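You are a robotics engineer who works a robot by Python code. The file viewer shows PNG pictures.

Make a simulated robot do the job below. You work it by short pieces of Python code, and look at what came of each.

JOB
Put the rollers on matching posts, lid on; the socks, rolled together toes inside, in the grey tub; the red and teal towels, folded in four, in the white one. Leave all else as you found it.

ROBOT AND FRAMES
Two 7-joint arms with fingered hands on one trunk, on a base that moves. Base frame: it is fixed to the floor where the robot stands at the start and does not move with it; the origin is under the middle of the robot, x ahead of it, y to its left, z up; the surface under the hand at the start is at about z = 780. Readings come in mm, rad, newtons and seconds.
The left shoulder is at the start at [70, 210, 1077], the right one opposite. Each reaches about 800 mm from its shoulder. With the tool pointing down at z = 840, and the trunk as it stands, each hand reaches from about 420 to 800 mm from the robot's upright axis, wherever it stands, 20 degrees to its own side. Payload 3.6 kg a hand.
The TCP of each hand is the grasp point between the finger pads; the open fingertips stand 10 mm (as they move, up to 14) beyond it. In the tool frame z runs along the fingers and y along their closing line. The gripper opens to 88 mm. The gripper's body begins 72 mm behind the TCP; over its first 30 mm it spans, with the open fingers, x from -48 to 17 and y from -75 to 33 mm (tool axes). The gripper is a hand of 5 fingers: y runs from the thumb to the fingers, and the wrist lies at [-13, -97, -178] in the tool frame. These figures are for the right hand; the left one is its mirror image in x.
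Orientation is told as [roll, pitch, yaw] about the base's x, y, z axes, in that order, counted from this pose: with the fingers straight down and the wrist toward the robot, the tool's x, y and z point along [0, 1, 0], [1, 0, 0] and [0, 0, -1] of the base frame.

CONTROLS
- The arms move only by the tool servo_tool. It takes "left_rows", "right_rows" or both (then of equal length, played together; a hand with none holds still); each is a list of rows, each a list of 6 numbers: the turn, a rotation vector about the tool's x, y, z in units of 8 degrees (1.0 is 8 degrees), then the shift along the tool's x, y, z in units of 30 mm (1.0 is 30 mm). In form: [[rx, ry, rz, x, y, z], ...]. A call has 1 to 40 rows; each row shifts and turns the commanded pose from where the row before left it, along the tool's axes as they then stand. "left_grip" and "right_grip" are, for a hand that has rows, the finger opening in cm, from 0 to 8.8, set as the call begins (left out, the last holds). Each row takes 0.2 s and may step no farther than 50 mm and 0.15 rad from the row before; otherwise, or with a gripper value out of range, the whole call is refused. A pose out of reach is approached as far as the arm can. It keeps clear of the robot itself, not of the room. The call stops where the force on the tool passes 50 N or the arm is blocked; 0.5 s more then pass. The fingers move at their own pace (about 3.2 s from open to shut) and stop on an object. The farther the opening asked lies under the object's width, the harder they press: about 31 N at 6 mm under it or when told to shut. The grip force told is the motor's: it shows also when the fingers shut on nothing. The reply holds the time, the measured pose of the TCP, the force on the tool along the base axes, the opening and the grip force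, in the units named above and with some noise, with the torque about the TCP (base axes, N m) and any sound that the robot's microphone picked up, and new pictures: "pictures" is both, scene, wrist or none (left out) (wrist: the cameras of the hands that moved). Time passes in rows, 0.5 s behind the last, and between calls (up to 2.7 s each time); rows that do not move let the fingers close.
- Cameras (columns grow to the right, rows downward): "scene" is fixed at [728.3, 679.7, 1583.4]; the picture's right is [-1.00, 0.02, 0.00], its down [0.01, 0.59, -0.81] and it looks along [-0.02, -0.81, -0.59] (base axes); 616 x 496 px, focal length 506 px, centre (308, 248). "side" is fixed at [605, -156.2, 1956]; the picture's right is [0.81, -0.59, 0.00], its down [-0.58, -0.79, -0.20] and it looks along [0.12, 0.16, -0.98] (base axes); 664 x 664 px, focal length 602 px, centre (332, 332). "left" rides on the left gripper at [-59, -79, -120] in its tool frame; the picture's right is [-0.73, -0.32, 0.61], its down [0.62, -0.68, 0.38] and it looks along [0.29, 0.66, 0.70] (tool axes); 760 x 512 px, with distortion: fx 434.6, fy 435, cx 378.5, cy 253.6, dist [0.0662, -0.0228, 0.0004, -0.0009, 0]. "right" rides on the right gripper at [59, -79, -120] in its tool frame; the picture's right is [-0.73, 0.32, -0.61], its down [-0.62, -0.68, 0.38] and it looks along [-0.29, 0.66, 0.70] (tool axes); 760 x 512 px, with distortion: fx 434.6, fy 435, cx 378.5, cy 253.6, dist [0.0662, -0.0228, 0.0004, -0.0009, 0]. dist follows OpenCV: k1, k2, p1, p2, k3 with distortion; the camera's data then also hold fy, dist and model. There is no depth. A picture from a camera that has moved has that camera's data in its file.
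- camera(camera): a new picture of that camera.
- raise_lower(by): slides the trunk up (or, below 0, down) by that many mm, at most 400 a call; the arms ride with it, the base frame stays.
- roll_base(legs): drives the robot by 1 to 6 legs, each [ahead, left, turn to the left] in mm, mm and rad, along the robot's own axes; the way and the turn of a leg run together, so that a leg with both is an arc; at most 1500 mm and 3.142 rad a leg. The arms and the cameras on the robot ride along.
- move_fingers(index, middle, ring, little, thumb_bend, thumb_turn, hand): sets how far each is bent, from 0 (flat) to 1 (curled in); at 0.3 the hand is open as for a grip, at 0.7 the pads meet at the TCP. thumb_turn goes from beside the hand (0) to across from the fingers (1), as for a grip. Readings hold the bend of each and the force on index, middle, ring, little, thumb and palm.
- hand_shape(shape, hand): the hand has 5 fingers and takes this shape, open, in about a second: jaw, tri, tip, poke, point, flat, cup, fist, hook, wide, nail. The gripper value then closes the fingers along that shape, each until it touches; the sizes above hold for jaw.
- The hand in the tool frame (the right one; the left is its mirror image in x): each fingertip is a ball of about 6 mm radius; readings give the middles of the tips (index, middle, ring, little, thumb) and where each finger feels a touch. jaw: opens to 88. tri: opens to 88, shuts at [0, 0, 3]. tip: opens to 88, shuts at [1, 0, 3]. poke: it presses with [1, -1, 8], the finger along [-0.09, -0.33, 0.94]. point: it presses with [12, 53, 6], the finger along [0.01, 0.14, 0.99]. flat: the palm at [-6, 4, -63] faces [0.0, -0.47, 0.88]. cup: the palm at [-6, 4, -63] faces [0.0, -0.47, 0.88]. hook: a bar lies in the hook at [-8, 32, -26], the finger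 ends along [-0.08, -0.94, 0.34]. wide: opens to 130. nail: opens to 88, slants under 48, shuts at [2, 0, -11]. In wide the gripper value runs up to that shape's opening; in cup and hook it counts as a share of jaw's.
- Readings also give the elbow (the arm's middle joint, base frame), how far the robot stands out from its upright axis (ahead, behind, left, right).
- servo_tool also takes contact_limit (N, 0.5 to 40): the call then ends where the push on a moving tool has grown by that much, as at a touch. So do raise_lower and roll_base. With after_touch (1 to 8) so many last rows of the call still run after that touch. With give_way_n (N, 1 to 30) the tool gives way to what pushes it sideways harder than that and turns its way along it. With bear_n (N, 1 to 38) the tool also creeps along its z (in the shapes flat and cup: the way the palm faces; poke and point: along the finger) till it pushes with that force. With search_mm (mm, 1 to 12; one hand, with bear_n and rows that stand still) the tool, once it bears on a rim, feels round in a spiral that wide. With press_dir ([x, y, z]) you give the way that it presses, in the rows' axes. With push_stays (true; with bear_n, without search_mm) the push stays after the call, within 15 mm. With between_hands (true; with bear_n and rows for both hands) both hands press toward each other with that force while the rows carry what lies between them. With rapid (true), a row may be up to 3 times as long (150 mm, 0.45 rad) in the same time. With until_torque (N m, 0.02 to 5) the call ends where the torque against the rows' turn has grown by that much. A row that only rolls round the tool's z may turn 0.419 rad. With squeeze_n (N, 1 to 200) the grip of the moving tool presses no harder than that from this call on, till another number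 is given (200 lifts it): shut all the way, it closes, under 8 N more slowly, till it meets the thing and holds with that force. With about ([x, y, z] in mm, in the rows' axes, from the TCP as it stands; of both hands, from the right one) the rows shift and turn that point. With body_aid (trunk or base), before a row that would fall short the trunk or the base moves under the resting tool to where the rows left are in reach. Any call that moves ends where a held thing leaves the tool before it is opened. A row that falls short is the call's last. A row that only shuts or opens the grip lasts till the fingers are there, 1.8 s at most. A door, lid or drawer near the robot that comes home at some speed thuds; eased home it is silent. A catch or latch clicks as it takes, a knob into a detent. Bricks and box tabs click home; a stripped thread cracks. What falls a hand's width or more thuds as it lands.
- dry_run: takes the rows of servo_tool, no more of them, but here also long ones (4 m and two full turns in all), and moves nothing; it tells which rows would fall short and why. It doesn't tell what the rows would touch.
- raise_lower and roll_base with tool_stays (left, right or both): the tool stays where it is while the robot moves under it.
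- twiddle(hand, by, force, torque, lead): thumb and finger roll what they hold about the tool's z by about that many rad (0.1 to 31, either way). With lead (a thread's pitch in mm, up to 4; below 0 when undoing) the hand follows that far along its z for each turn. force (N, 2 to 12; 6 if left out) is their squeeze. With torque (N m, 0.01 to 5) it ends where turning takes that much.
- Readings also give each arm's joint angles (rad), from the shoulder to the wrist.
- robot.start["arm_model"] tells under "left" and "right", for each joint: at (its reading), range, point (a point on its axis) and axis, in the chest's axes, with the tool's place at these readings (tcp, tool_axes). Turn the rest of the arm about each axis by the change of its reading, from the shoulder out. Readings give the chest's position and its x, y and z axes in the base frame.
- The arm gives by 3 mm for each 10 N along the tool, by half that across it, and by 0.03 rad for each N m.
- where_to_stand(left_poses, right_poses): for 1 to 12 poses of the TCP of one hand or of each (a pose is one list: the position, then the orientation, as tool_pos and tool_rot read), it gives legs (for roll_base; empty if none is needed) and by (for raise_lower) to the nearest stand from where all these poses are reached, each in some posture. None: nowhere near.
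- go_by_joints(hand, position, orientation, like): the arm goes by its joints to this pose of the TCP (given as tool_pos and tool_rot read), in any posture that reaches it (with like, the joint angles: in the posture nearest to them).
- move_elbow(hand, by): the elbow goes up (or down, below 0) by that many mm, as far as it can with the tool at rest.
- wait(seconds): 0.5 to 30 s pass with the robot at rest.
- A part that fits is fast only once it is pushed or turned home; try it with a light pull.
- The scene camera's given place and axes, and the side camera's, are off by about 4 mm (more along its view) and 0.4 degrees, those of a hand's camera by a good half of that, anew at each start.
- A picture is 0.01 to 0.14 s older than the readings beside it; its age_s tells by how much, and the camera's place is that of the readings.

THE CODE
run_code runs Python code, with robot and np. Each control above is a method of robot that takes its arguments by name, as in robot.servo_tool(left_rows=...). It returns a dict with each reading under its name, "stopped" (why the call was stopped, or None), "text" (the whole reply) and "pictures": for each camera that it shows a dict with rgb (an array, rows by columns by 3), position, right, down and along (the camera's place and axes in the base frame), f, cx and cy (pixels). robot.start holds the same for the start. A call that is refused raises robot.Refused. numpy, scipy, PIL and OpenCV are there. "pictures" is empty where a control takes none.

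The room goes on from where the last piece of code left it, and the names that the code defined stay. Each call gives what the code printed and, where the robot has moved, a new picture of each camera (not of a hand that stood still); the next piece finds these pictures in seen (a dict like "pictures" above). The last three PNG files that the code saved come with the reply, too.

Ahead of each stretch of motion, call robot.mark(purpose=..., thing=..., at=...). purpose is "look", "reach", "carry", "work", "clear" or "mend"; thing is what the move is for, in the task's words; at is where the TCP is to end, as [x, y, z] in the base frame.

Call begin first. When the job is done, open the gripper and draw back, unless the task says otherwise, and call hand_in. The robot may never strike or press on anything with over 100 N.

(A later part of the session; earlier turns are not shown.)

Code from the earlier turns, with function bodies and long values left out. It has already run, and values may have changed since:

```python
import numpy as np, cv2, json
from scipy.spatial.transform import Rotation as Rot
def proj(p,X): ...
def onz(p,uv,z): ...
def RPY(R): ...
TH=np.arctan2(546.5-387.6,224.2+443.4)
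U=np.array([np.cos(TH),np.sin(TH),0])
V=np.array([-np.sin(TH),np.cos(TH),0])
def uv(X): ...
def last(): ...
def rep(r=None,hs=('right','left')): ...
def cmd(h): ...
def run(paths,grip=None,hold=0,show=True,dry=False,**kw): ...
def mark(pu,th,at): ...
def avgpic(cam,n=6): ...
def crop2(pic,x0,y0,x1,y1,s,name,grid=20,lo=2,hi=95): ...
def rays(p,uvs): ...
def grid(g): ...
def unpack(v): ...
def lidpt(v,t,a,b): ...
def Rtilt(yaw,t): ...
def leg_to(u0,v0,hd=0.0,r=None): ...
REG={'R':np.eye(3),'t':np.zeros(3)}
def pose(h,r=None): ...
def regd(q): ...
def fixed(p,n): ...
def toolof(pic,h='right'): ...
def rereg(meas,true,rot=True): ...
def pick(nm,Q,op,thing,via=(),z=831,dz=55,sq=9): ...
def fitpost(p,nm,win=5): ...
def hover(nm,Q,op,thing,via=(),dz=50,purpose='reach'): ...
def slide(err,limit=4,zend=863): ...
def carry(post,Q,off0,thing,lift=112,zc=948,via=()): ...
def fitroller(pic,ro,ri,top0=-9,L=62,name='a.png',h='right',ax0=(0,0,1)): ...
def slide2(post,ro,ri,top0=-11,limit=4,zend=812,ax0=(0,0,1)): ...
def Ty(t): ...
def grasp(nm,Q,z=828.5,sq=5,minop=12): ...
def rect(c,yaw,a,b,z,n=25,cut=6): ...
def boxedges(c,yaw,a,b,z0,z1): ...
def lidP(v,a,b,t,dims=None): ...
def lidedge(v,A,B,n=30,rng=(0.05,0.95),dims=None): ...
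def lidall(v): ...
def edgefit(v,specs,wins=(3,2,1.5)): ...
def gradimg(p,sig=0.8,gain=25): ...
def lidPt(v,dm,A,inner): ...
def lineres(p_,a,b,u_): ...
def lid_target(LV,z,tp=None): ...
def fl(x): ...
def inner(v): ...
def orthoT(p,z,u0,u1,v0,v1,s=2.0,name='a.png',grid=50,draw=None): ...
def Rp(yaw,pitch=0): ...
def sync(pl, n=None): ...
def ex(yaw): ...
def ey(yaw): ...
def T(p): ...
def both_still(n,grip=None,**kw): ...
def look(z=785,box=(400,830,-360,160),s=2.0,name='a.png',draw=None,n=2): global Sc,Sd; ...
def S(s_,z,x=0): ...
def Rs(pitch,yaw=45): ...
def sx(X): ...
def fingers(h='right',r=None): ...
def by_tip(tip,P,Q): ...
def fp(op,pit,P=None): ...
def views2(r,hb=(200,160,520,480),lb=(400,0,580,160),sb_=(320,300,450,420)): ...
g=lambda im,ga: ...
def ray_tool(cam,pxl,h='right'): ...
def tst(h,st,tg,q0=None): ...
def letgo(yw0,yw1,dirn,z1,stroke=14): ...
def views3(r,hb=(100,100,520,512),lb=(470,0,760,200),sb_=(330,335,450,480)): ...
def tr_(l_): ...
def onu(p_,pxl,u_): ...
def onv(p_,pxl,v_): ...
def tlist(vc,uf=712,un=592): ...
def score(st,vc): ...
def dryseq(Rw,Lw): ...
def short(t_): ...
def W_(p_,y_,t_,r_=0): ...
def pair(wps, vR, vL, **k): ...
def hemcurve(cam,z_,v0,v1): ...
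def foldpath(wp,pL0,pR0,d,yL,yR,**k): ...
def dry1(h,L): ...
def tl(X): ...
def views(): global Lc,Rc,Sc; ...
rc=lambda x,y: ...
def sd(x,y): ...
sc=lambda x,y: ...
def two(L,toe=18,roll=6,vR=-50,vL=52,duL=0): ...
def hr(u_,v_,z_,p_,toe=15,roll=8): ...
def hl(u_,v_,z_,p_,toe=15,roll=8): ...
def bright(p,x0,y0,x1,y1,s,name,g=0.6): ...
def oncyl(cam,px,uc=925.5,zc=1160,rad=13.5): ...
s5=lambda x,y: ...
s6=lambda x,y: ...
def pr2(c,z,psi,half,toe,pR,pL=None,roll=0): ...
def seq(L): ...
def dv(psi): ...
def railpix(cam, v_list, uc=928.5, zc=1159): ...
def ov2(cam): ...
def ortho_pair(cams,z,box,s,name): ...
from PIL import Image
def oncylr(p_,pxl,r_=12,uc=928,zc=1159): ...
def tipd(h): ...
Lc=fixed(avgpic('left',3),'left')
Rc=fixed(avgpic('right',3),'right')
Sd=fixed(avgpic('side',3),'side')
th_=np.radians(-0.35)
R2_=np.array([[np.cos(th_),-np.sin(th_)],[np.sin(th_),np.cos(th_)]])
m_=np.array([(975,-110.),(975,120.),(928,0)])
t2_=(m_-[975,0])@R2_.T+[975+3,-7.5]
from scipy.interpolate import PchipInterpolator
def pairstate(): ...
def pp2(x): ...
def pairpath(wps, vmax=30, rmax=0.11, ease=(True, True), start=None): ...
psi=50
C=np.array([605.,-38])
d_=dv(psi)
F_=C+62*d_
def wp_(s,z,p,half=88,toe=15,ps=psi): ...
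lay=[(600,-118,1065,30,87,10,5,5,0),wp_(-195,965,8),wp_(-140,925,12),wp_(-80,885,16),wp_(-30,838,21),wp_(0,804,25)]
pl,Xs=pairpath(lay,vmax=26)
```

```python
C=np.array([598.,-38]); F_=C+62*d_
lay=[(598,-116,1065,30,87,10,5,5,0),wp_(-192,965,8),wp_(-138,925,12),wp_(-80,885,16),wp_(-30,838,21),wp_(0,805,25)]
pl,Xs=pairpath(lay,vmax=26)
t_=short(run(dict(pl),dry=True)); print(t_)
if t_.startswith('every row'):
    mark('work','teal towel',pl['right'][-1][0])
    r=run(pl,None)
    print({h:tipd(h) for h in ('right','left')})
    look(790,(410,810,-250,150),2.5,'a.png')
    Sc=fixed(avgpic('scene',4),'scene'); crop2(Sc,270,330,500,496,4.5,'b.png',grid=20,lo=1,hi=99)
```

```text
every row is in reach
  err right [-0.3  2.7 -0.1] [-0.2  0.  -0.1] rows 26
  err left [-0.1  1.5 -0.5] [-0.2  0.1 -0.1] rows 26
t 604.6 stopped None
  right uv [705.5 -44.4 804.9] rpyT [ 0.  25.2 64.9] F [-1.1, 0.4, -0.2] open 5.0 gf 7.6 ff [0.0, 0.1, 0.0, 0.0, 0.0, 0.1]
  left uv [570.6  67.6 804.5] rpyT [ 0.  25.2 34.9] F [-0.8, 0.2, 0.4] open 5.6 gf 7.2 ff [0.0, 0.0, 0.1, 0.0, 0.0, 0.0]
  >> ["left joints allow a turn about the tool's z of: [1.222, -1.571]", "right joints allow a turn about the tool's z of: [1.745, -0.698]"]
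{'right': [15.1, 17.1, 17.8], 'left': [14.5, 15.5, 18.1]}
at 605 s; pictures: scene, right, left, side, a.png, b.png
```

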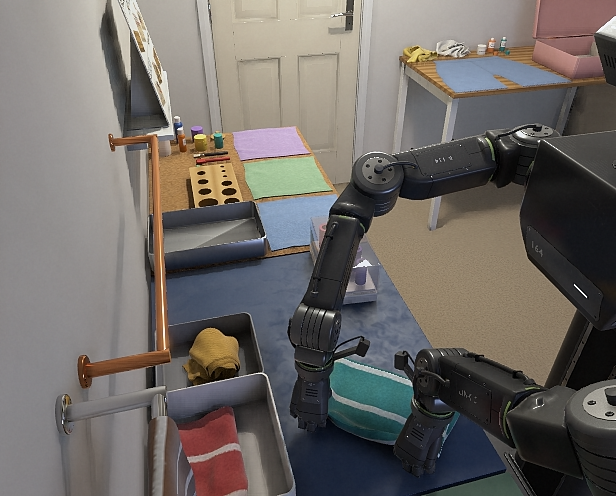

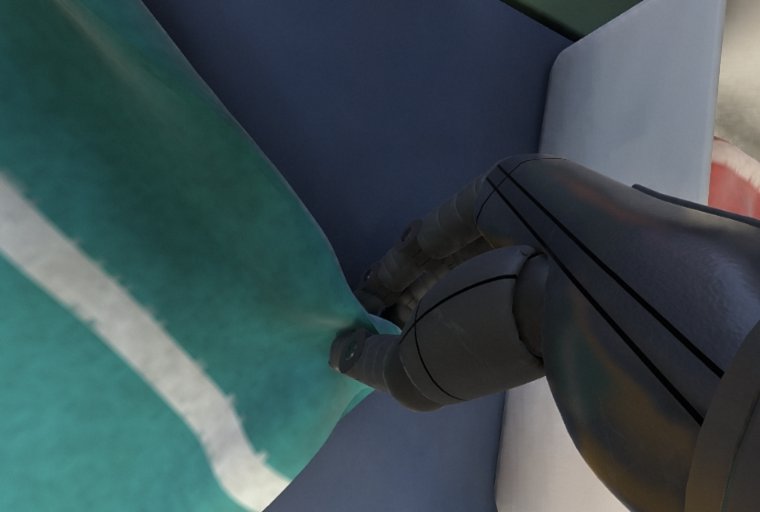

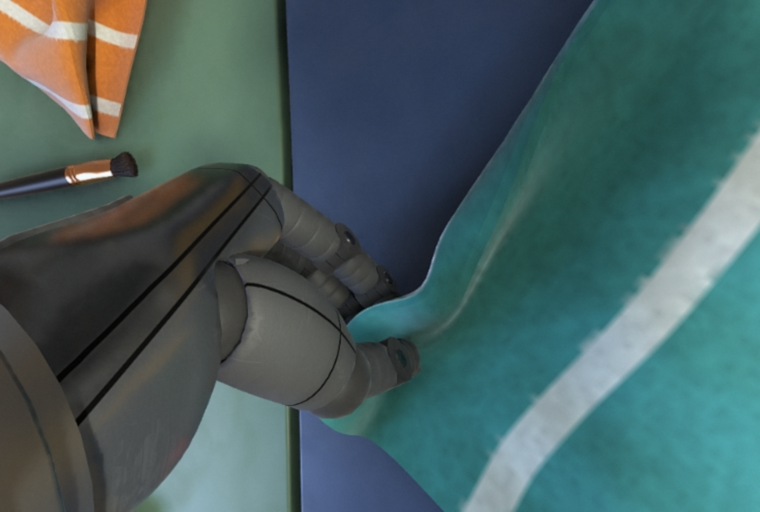

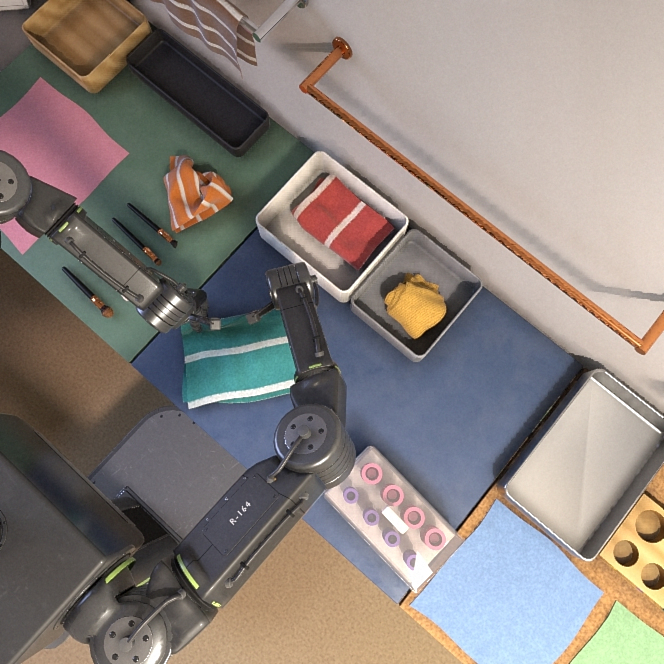

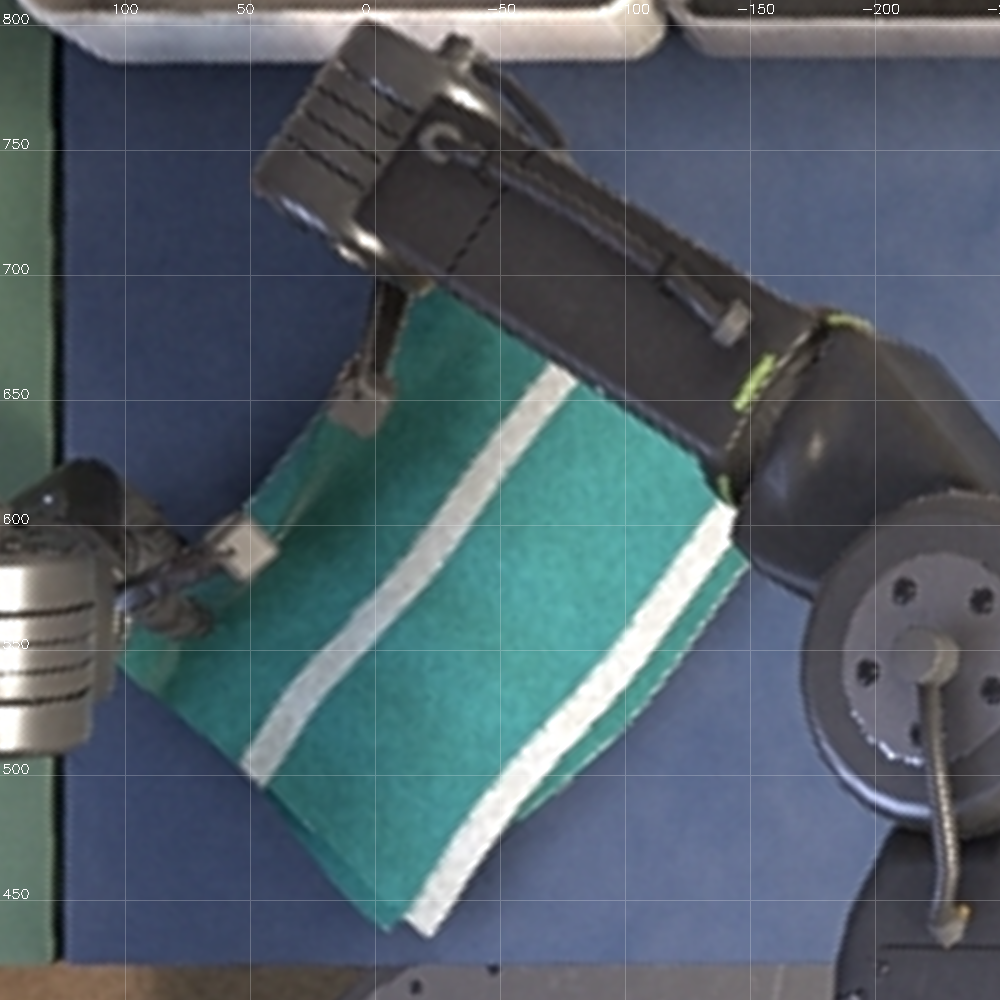

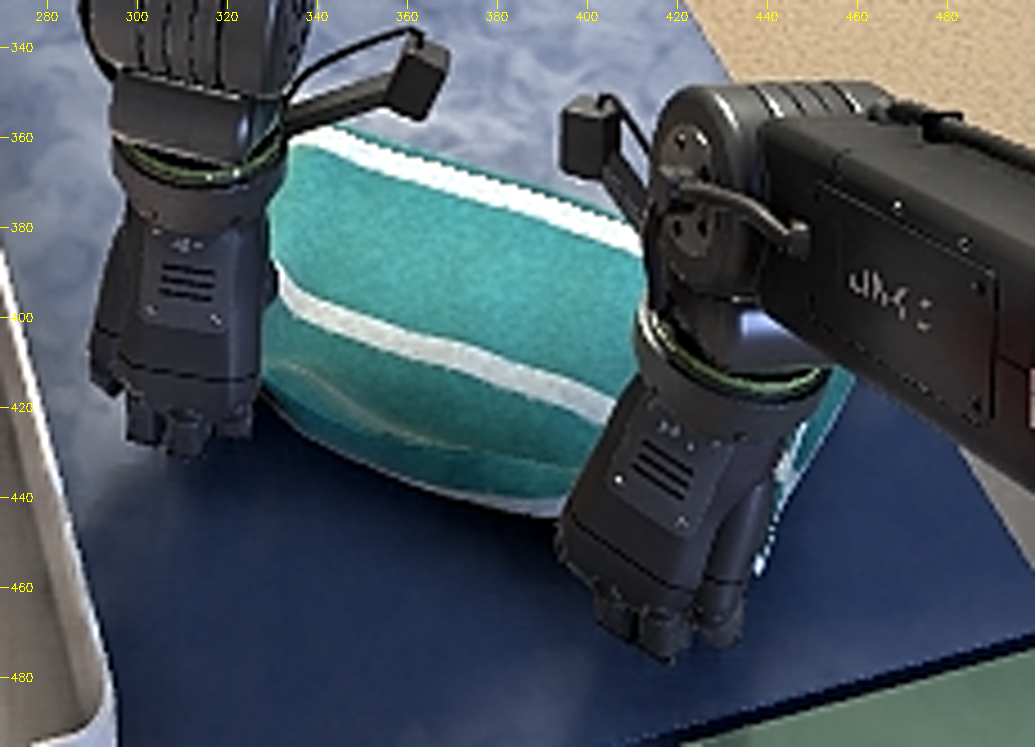

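```python
mark('clear','teal towel',pp2(wp_(25,880,10))[0][0])
pl,Xs=pairpath([wp_(8,811,24),wp_(20,835,18),wp_(24,880,8,half=86)],vmax=14)
pl={h:[cmd(h)]*4+pl[h] for h in pl}
t_=short(run(dict(pl),dry=True)); print(t_,len(pl['right']))
if t_.startswith('every row'):
    r=run(pl,27)
    look(790,(410,810,-250,150),2.5,'a.png')
    Sc=fixed(avgpic('scene',4),'scene'); crop2(Sc,270,330,500,496,4.5,'b.png',grid=20,lo=1,hi=99)
```

```text
every row is in reach 11
  err right [ 0.3  1.8 -0. ] [-0.2 -0.1 -0.2] rows 11
  err left [-0.4  1.6 -0.7] [-0.3  0.1 -0.3] rows 11
t 608.8 stopped None
  right uv [719.9 -25.7 880. ] rpyT [-0.1  8.2 64.8] F [-0.5, 0.2, -0.4] open 27.7 gf 0.1 ff [0.0, 0.0, 0.1, 0.0, 0.0, 0.0]
  left uv [587.3  84.8 879.3] rpyT [-0.2  8.3 34.7] F [-0.3, -0.3, -0.6] open 26.7 gf 0.1 ff [0.1, 0.1, 0.1, 0.0, 0.0, 0.0]
  >> ["left joints allow a turn about the tool's z of: [1.396, -1.396]", "right joints allow a turn about the tool's z of: [2.094, -0.873]"]
at 609 s; pictures: scene, right, left, side, a.png, b.png
```

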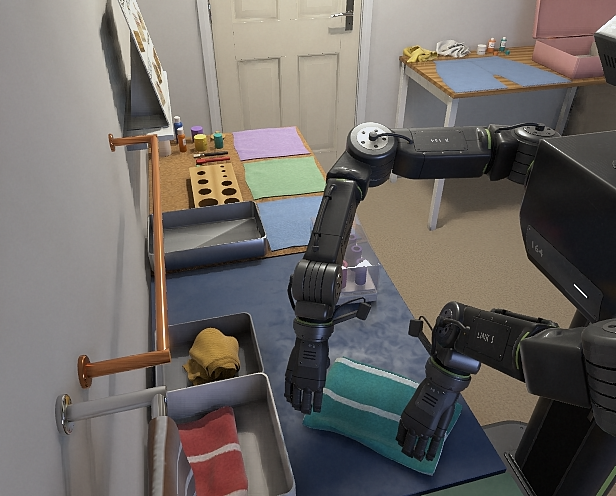

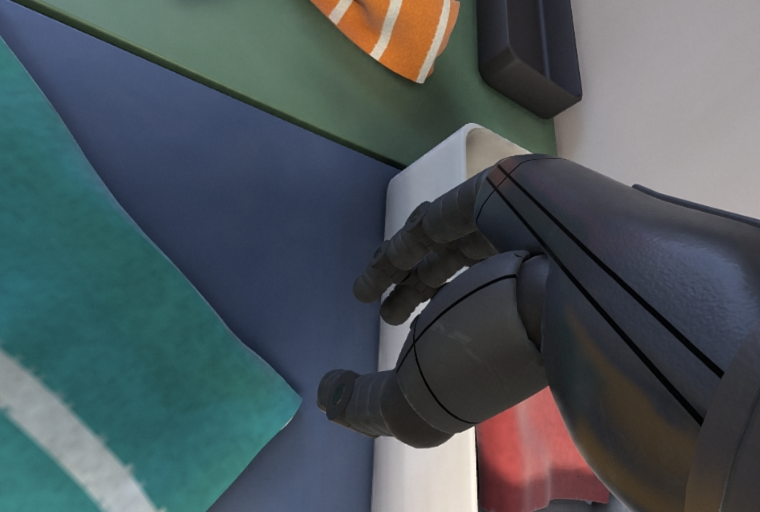

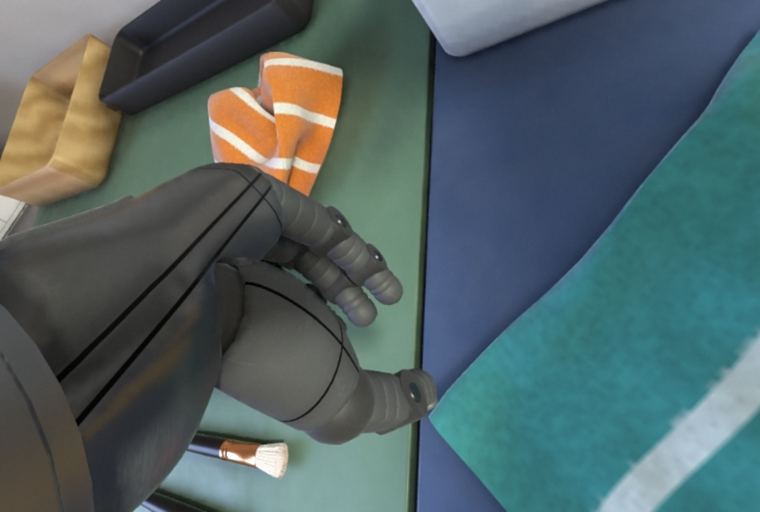

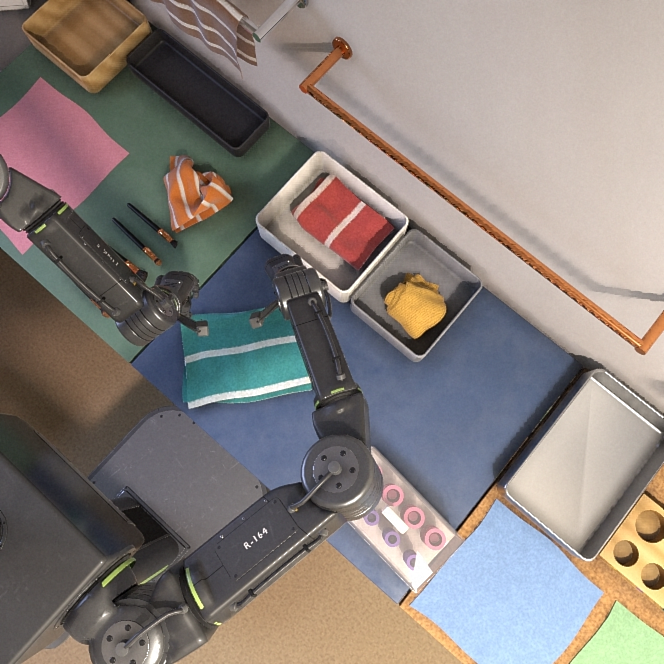

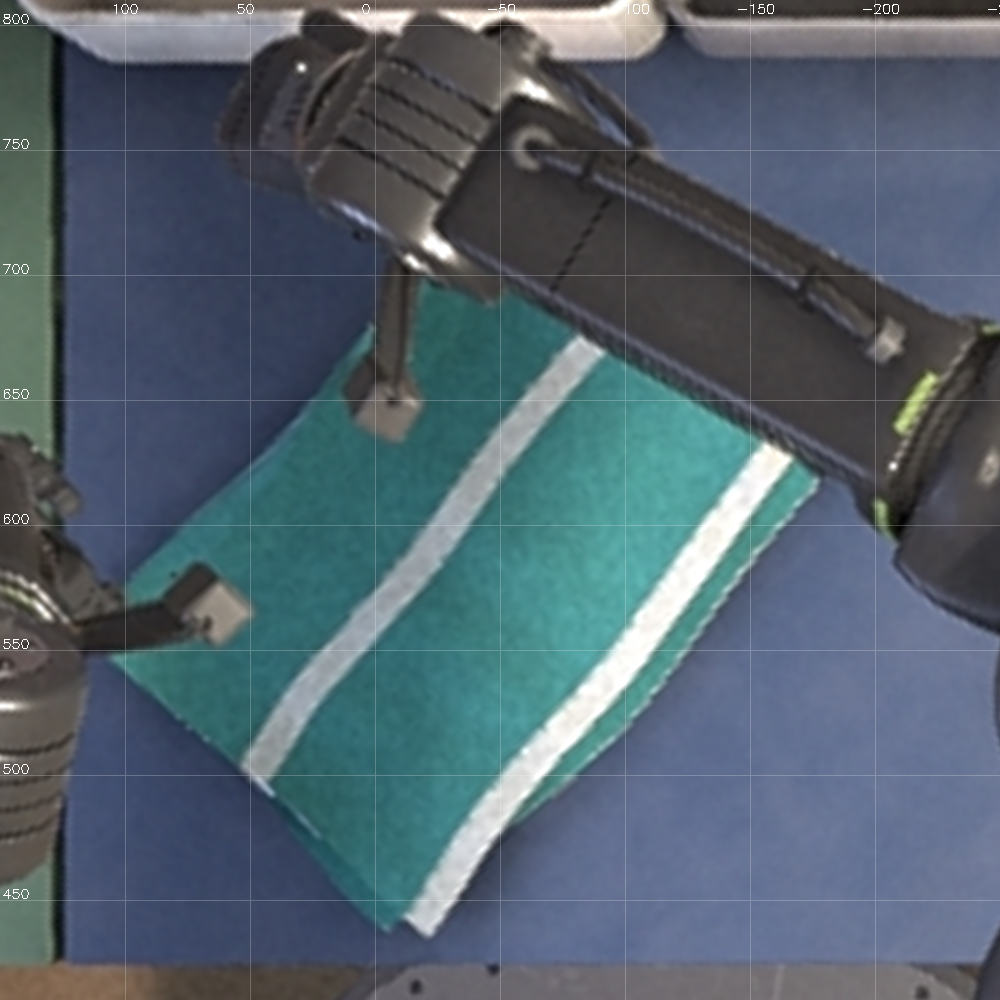

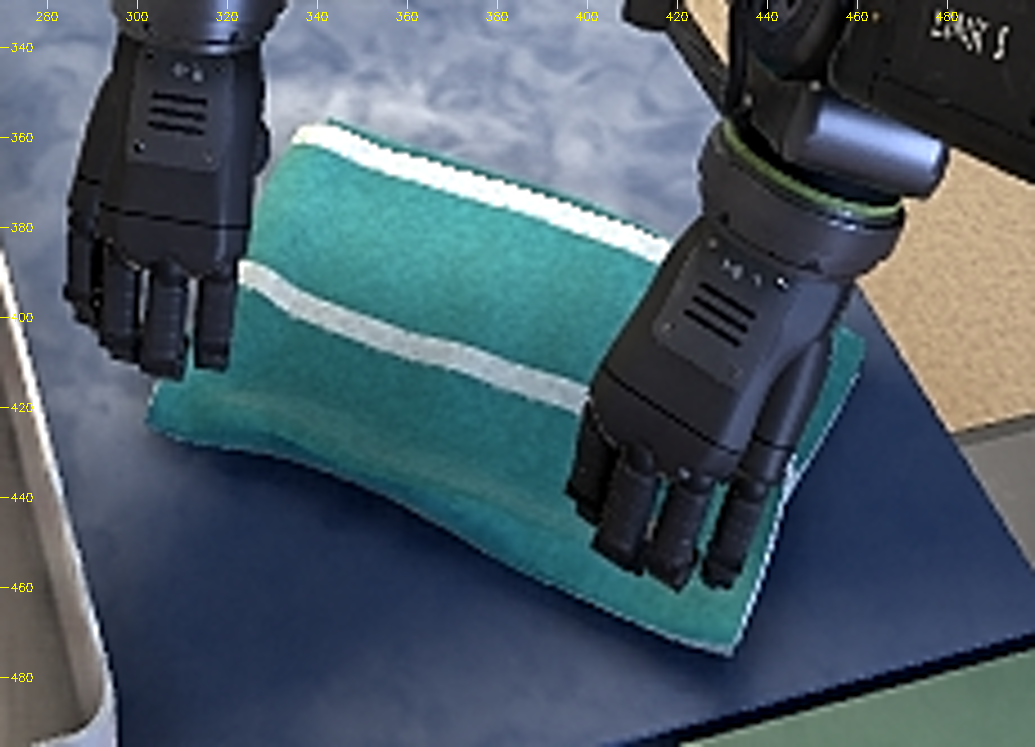

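```python
Lc=fixed(avgpic('left',3),'left'); Rc=fixed(avgpic('right',3),'right')
print('R fold corner',tr_([(Sc,(302.6,423)),(Rc,(302,400))]))
print('L fold corner',tr_([(Sc,(432.4,475.2)),(Lc,(429,418))]))
for nm_,px_ in dict(Rtop=(334.6,360),Rbot=(343,356.3),Rstripe=(323,390)).items(): print(nm_,[uv(onz(Sc,px_,z_)).round(1) for z_ in (783,790)])
def mosaic(cams,z,c,psi,ds,es,s,name):
    # rectified views in the towel's axes: up = d, left = e
    d=dv(psi); e=np.array([-d[1],d[0]]); a=np.arange(ds[1],ds[0],-1/s); b=np.arange(es[1],es[0],-1/s); B_,A_=np.meshgrid(b,a)
    P_=np.asarray(c)+A_[...,None]*d+B_[...,None]*e; X=np.outer(P_[...,0].ravel(),U)+np.outer(P_[...,1].ravel(),V)+[0,0,z]; out=[]
    for p in cams:
        q=proj(p,X).astype(np.float32); im=cv2.remap(np.clip(p['rgb'],0,255).astype(np.uint8),q[:,0].reshape(A_.shape),q[:,1].reshape(A_.shape),cv2.INTER_CUBIC)
        im=np.clip((im/max(np.percentile(im,98),1))**0.8*255,0,255).astype(np.uint8).copy(); ov=im.copy()
        for x in range(int(np.ceil(ds[0]/20))*20,int(ds[1]),20): cv2.line(ov,(0,int((ds[1]-x)*s)),(im.shape[1],int((ds[1]-x)*s)),(255,255,0),1)
        for y in range(int(np.ceil(es[0]/20))*20,int(es[1]),20): cv2.line(ov,(int((es[1]-y)*s),0),(int((es[1]-y)*s),im.shape[0]),(255,255,0),1)
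        im=cv2.addWeighted(im,0.65,ov,0.35,0)
        for x in range(int(np.ceil(ds[0]/20))*20,int(ds[1]),20): cv2.putText(im,str(x),(2,int((ds[1]-x)*s)-2),0,0.38,(255,255,255),1)
        for y in range(int(np.ceil(es[0]/20))*20,int(es[1]),20): cv2.putText(im,str(y),(int((es[1]-y)*s)+1,12),0,0.38,(255,255,255),1)
        out.append(im)
    while len(out)%2 and len(out)>1: out.append(out[0]*0)
    Image.fromarray(np.vstack([np.hstack(out[i:i+2]) for i in range(0,len(out),2)])).save(name)
mosaic([Sd,Sc,Lc,Rc],788,C,50,(-130,110),(-150,150),2.6,'a.png')
```

```text
R fold corner (array([739.3, -42.3, 784.9]), [[-1.1, -0.7], [-3.1, -3.1]])
L fold corner (array([554.9, 113.2, 790.3]), [[0.3, -0.0], [0.4, -1.0]])
Rtop [array([ 637.3, -169.5,  783. ]), array([ 639.3, -163.8,  790. ])]
Rbot [array([ 617.5, -174.7,  783. ]), array([ 619.6, -168.8,  790. ])]
Rstripe [array([ 681.2, -103. ,  783. ]), array([682.8, -97.8, 790. ])]
at 609 s; pictures: a.png
```

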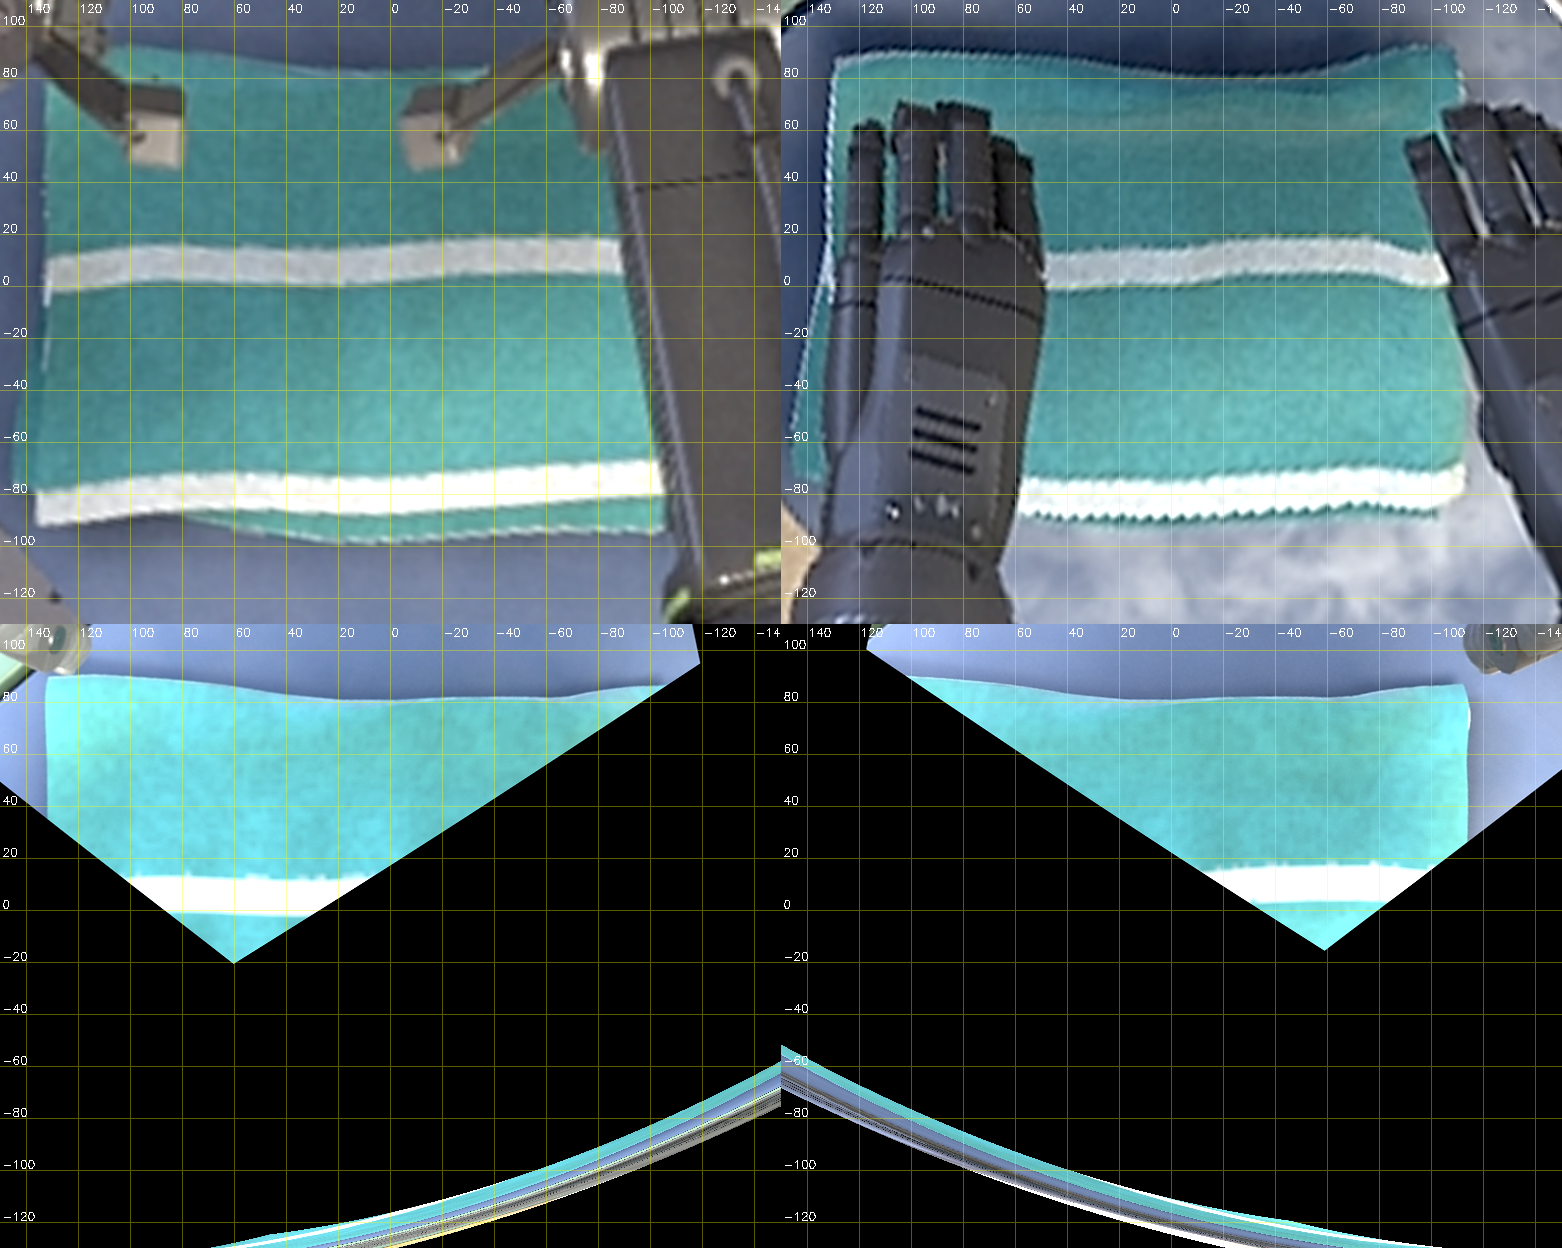

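```python
e_=np.array([-d_[1],d_[0]])
PR=C-60*d_+10*e_; PL=C+54*d_+5*e_; C2=(PR+PL)/2; ee=PL-PR; psi2=np.degrees(np.arctan2(-ee[0],ee[1])); half2=np.linalg.norm(ee)/2
print(PR,PL,C2,psi2,half2)
wps=[(625,0,895,15,72,15,3,3,2),(*C2,862,psi2+8,half2+1,15,0,0,4),(*C2,813,psi2,half2,15,0,0,4)]
pl,Xs=pairpath(wps,vmax=30,rmax=0.13)
t_=short(run(dict(pl),dry=True)); print(t_,len(Xs)); print(Xs.round(0))
```

```text
[551.77 -77.53] [628.88   6.58] [590.33 -35.48] -42.511363267163105 57.05479822065802
every row is in reach 15
[[650.  25. 883.  47.  84.  15.   7.   7.   0.]
 [645.  19. 888.  40.  81.  15.   6.   6.   1.]
 [639.  14. 891.  33.  79.  15.   5.   5.   1.]
 [633.   8. 894.  26.  76.  15.   4.   4.   1.]
 [628.   3. 895.  19.  73.  15.   3.   3.   2.]
 [623.  -2. 895.  12.  71.  15.   3.   3.   2.]
 [617.  -8. 894.   5.  69.  15.   2.   2.   2.]
 [611. -14. 892.  -2.  67.  15.   2.   2.   3.]
 [605. -20. 888.  -9.  64.  15.   1.   1.   3.]
 [599. -26. 884. -16.  62.  15.   1.   1.   3.]
 [595. -31. 878. -23.  61.  15.   0.   0.   4.]
 [591. -35. 869. -30.  59.  15.   0.   0.   4.]
 [590. -35. 855. -37.  58.  15.   0.   0.   4.]
 [590. -35. 827. -41.  57.  15.   0.   0.   4.]
 [590. -35. 813. -43.  57.  15.   0.   0.   4.]]
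at 609 s; pictures: scene, side
```

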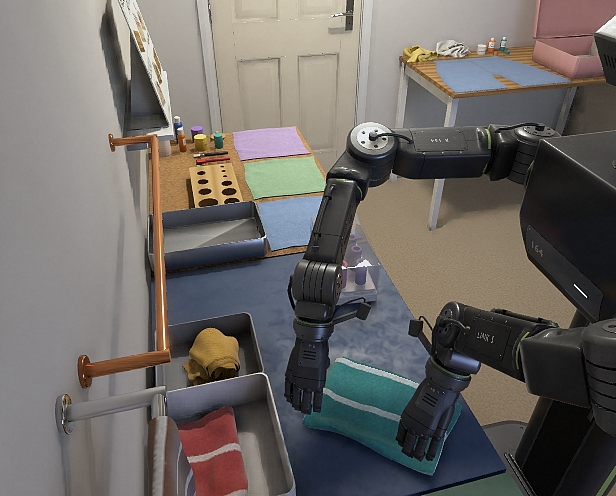

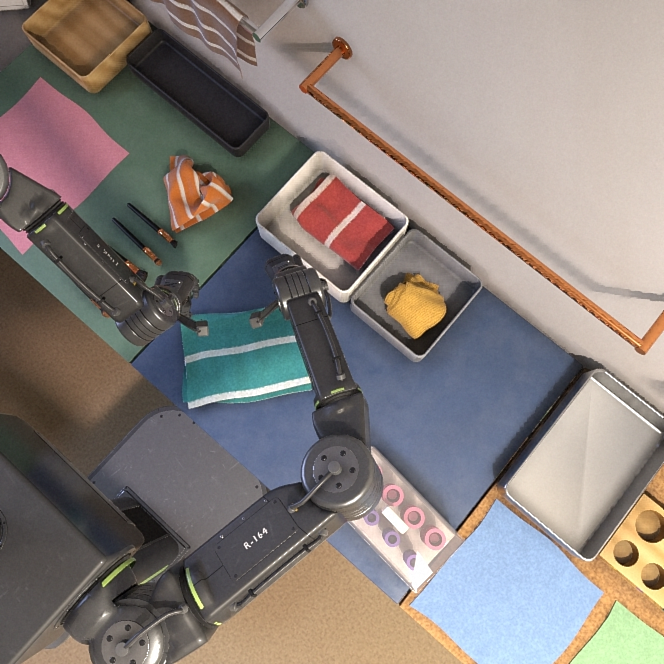

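```python
wps=[(625,0,877,15,72,15,3,3,2),(*C2,848,psi2+8,half2+1,15,0,0,4),(*C2,813,psi2,half2,15,0,0,4)]
pl,Xs=pairpath(wps,vmax=30,rmax=0.13)
t_=short(run(dict(pl),dry=True)); print(t_,len(Xs))
if t_.startswith('every row'):
    mark('reach','teal towel',T((*PR,795)))
    r=run(pl,34)
    def de(X): q=uv(X); return np.array([(q[:2]-C)@d_,(q[:2]-C)@e_,q[2]])
    for h in ('right','left'): print(h,np.array([de(f) for f in fingers(h)]).round(1).tolist(), last()[h+'_joint angles'])
    Lc=fixed(avgpic('left',3),'left'); Rc=fixed(avgpic('right',3),'right'); Sd=fixed(avgpic('side',2),'side'); Sc=fixed(avgpic('scene',3),'scene')
    mosaic([Sd,Sc,Lc,Rc],788,C,50,(-130,110),(-150,160),2.5,'a.png')
```

```text
every row is in reach 14
  err right [-0.   1.2 -0.3] [ 0.  -0.  -0.1] rows 14
  err left [0.  1.8 0.1] [-0.1 -0.3  0. ] rows 14
t 612.4 stopped None
  right uv [552.  -76.4 812.7] rpyT [  4.    0.  -27.6] F [-0.3, 0.1, 0.5] open 33.0 gf 0.1 ff [0.0, 0.0, 0.0, 0.0, 0.0, 0.1]
  left uv [629.3   8.3 813.1] rpyT [ -3.9  -0.3 -57.5] F [-1.0, 0.0, 0.2] open 32.3 gf 0.1 ff [0.0, 0.0, 0.0, 0.0, 0.1, 0.0]
  >> ["left joints allow a turn about the tool's z of: [0.0, -2.967]", "right joints allow a turn about the tool's z of: [0.349, -6.283]"]
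right [[-48.1, -10.8, 809.3], [-62.8, -13.6, 808.8], [-76.5, -16.8, 810.9], [-87.7, -21.9, 819.9], [-63.1, 32.7, 811.4]] [1.73, 0.045, -2.346, 2.135, 0.892, -1.414, 2.808]
left [[43.9, -14.3, 809.0], [56.7, -18.6, 809.5], [70.0, -23.8, 811.8], [83.4, -28.6, 820.4], [62.4, 28.5, 810.8]] [1.651, 0.6, -2.253, 1.876, 1.007, -0.328, 0.681]
at 612 s; pictures: scene, right, left, side, a.png
```

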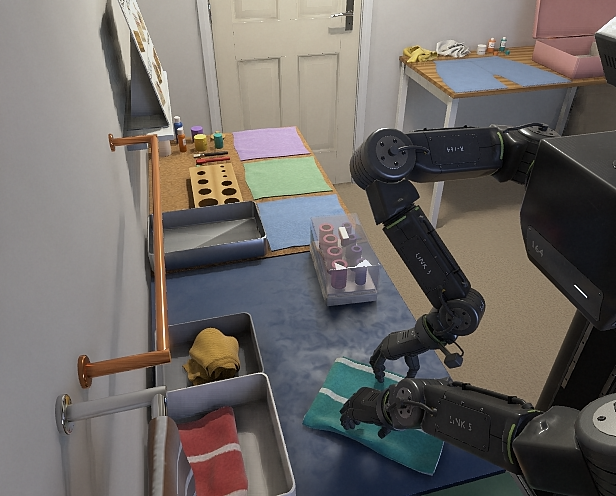

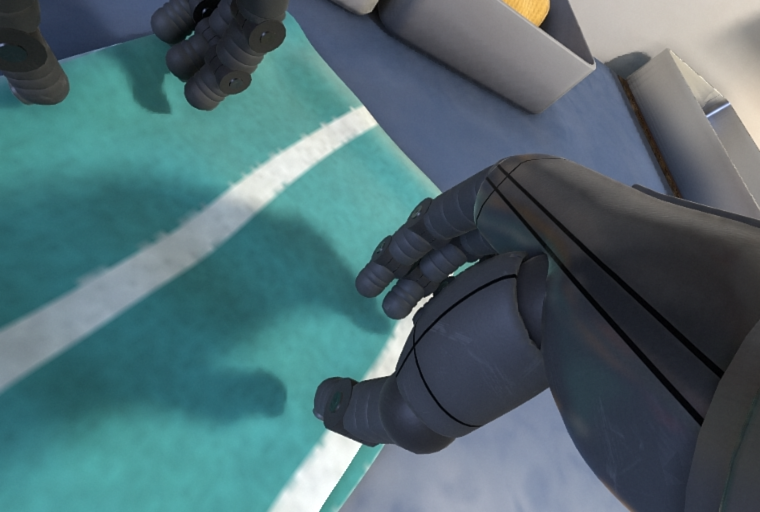

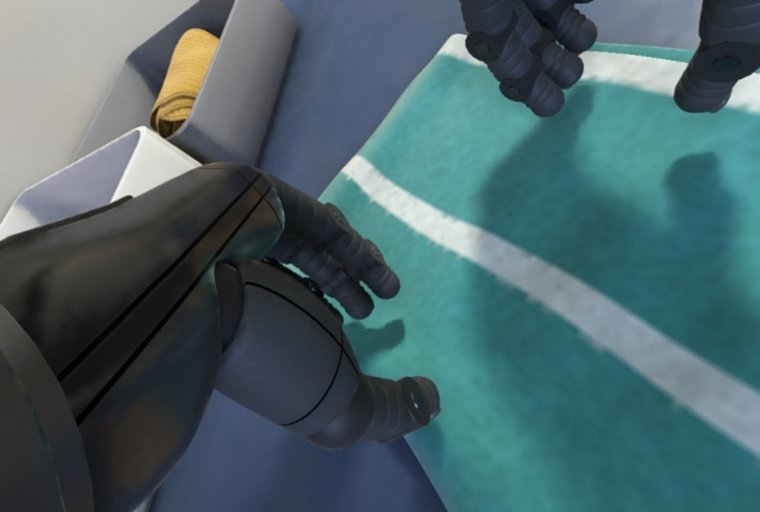

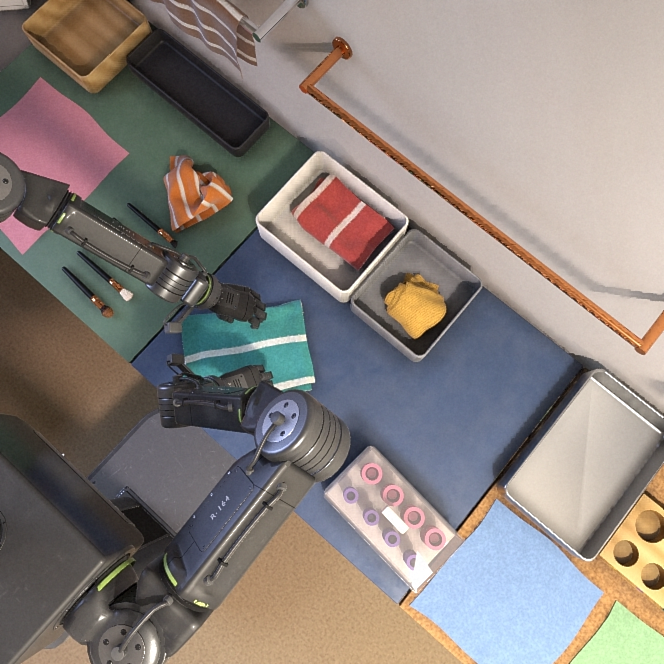

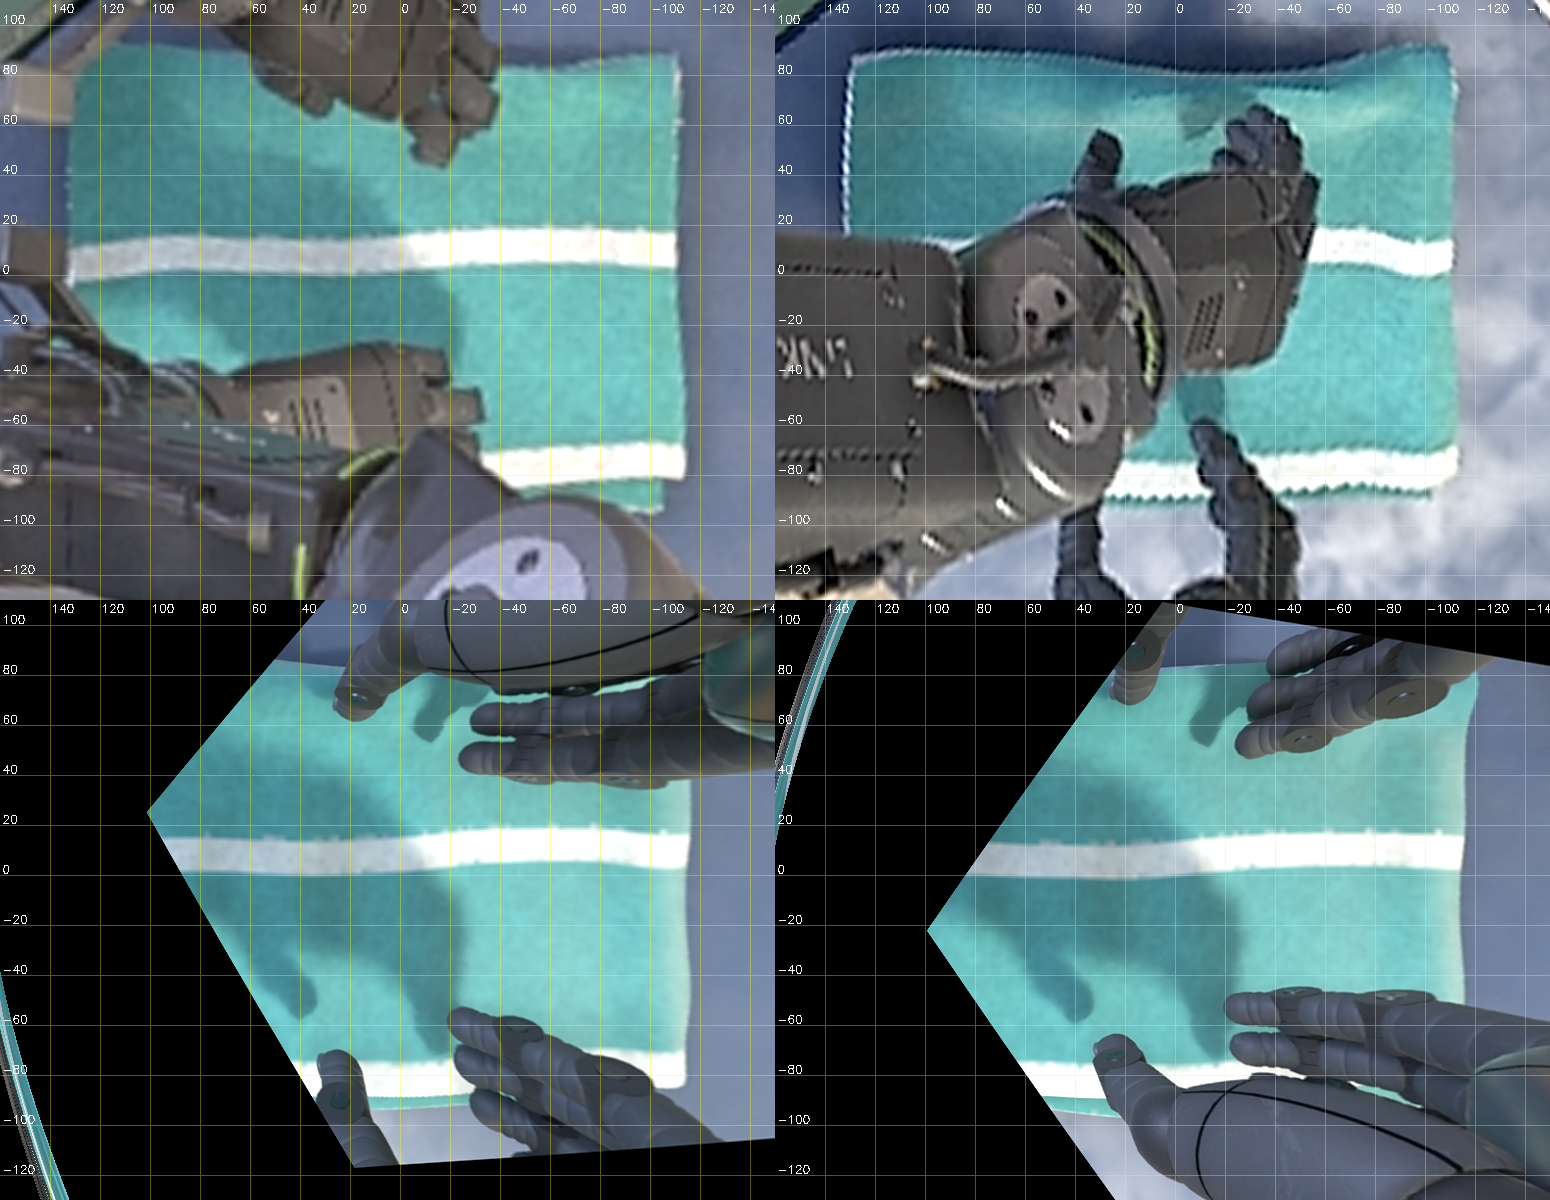

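```python
mark('reach','teal towel',T((*PR,793)))
dn=lambda h,z_:(cmd(h)[0]*[1,1,0]+[0,0,z_],cmd(h)[1])
pl={h:[dn(h,805),dn(h,799)]+[dn(h,797)]*5 for h in ('right','left')}
r=run(pl,None,bear_n=5)
for h in ('right','left'): print(h,np.array([de(f) for f in fingers(h)]).round(1).tolist())
```

```text
err right [-0.3  0.8 -1.3] [-0.  -0.2  0. ] rows 7
  err left [ 0.7  0.9 -1.1] [-0.2 -0.4  0.1] rows 7
t 614.5 stopped None
  right uv [551.7 -76.7 795.7] rpyT [  4.   -0.2 -27.5] F [0.5, 0.5, 6.1] open 32.0 gf 0.1 ff [0.0, 0.0, 0.1, 0.0, 0.0, 0.1]
  left uv [629.8   7.3 795.9] rpyT [ -3.9  -0.4 -57.4] F [-0.1, 0.5, 4.9] open 32.7 gf 0.1 ff [0.0, 0.0, 0.0, 0.0, 0.0, 0.0]
  >> ["left joints allow a turn about the tool's z of: [0.175, -2.967]", "right joints allow a turn about the tool's z of: [0.349, -6.283]"]
right [[-49.8, -10.0, 793.7], [-63.2, -13.5, 791.8], [-76.5, -16.9, 795.0], [-88.1, -21.8, 802.9], [-64.2, 33.6, 793.1]]
left [[43.3, -15.5, 793.6], [56.3, -19.6, 792.4], [69.5, -24.1, 795.2], [82.9, -29.6, 803.3], [61.3, 27.2, 792.9]]
at 614 s; pictures: scene, right, left, side
```

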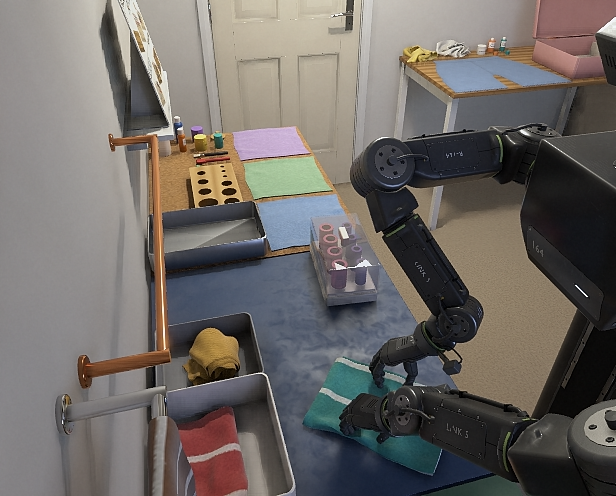

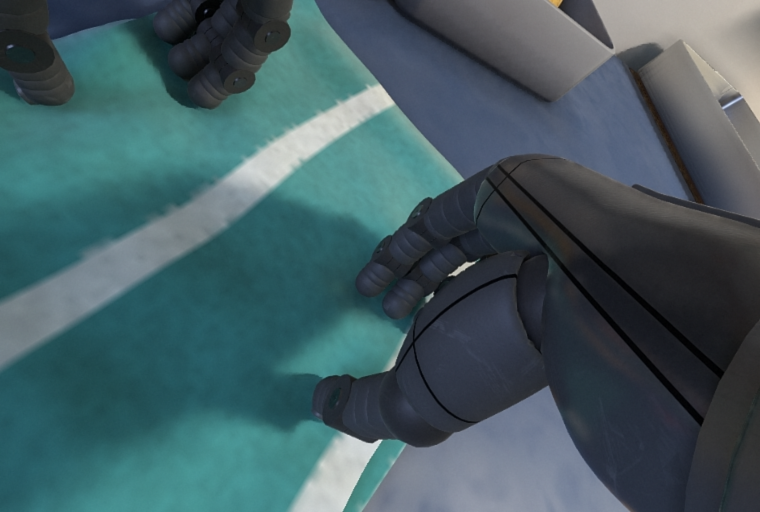

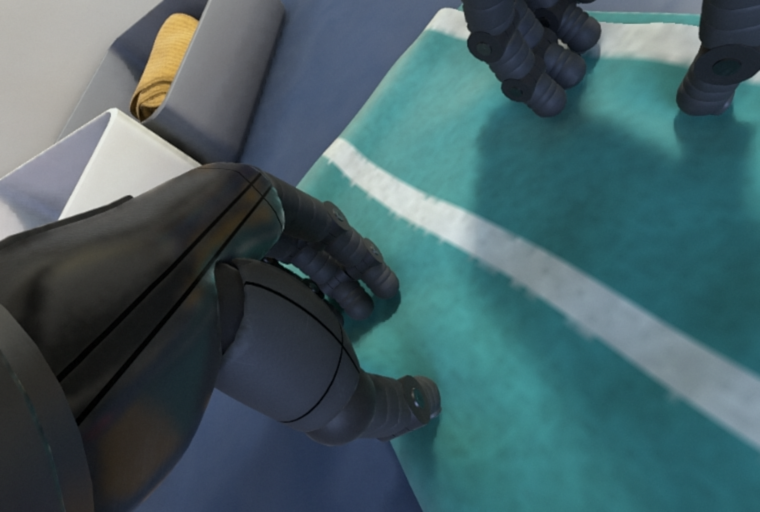

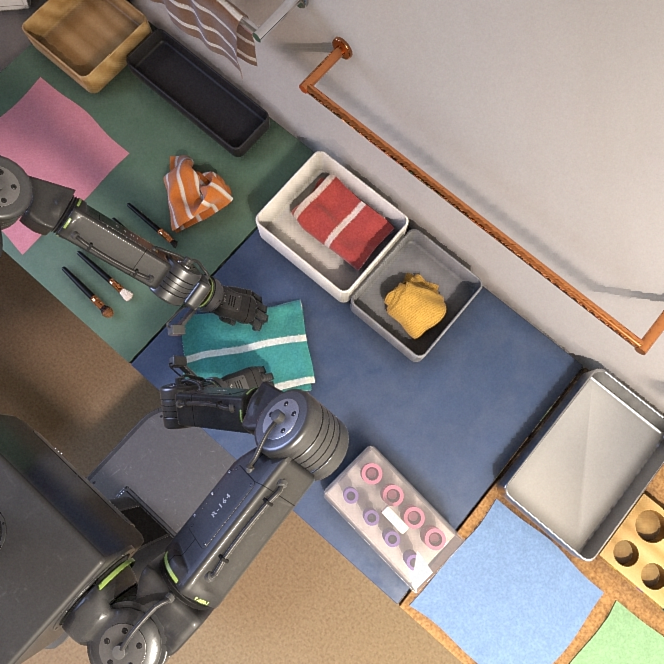

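```python
mark('work','teal towel',T((*PR,795)))
r=both_still(9,grip=0,squeeze_n=7.5,bear_n=5)
print({h:tipd(h) for h in ('right','left')})
for h in ('right','left'): print(h,np.array([de(f) for f in fingers(h)]).round(1).tolist())
Lc=fixed(avgpic('left',3),'left'); Rc=fixed(avgpic('right',3),'right'); Sd=fixed(avgpic('side',2),'side'); Sc=fixed(avgpic('scene',3),'scene')
mosaic([Sd,Sc,Lc,Rc],788,C,50,(-130,110),(-150,160),2.5,'a.png')
```

```text
err left [-1.1 -1.2  2. ] [-0.1  0.1 -0.1] rows 9
  err right [0.5 0.8 0.9] [ 0.1  0.  -0.1] rows 9
t 618.3 stopped None
  left uv [628.5   6.4 797.9] rpyT [ -4.   -0.4 -57.5] F [-0.6, -2.5, 5.4] open 0.0 gf 7.4 ff [0.0, 0.0, 0.0, 0.0, 0.0, 0.0]
  right uv [552.3 -76.  796.6] rpyT [  4.1  -0.1 -27.6] F [1.4, 1.7, 5.9] open 0.0 gf 7.6 ff [0.1, 0.1, 0.0, 0.1, 0.1, 0.0]
  >> ["left joints allow a turn about the tool's z of: [0.175, -2.967]", "right joints allow a turn about the tool's z of: [0.349, -6.283]"]
{'right': [13.5, 13.9, 9.4], 'left': [16.4, 18.2, 14.7]}
right [[-52.6, 9.0, 794.1], [-66.3, 5.5, 793.1], [-81.0, 6.9, 793.7], [-94.1, 3.1, 804.0], [-60.5, 21.0, 793.9]]
left [[48.4, 5.1, 795.4], [60.8, -0.7, 792.9], [76.5, -2.0, 794.9], [88.6, -6.1, 805.9], [57.3, 19.5, 793.8]]
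at 618 s; pictures: scene, right, left, side, a.png
```

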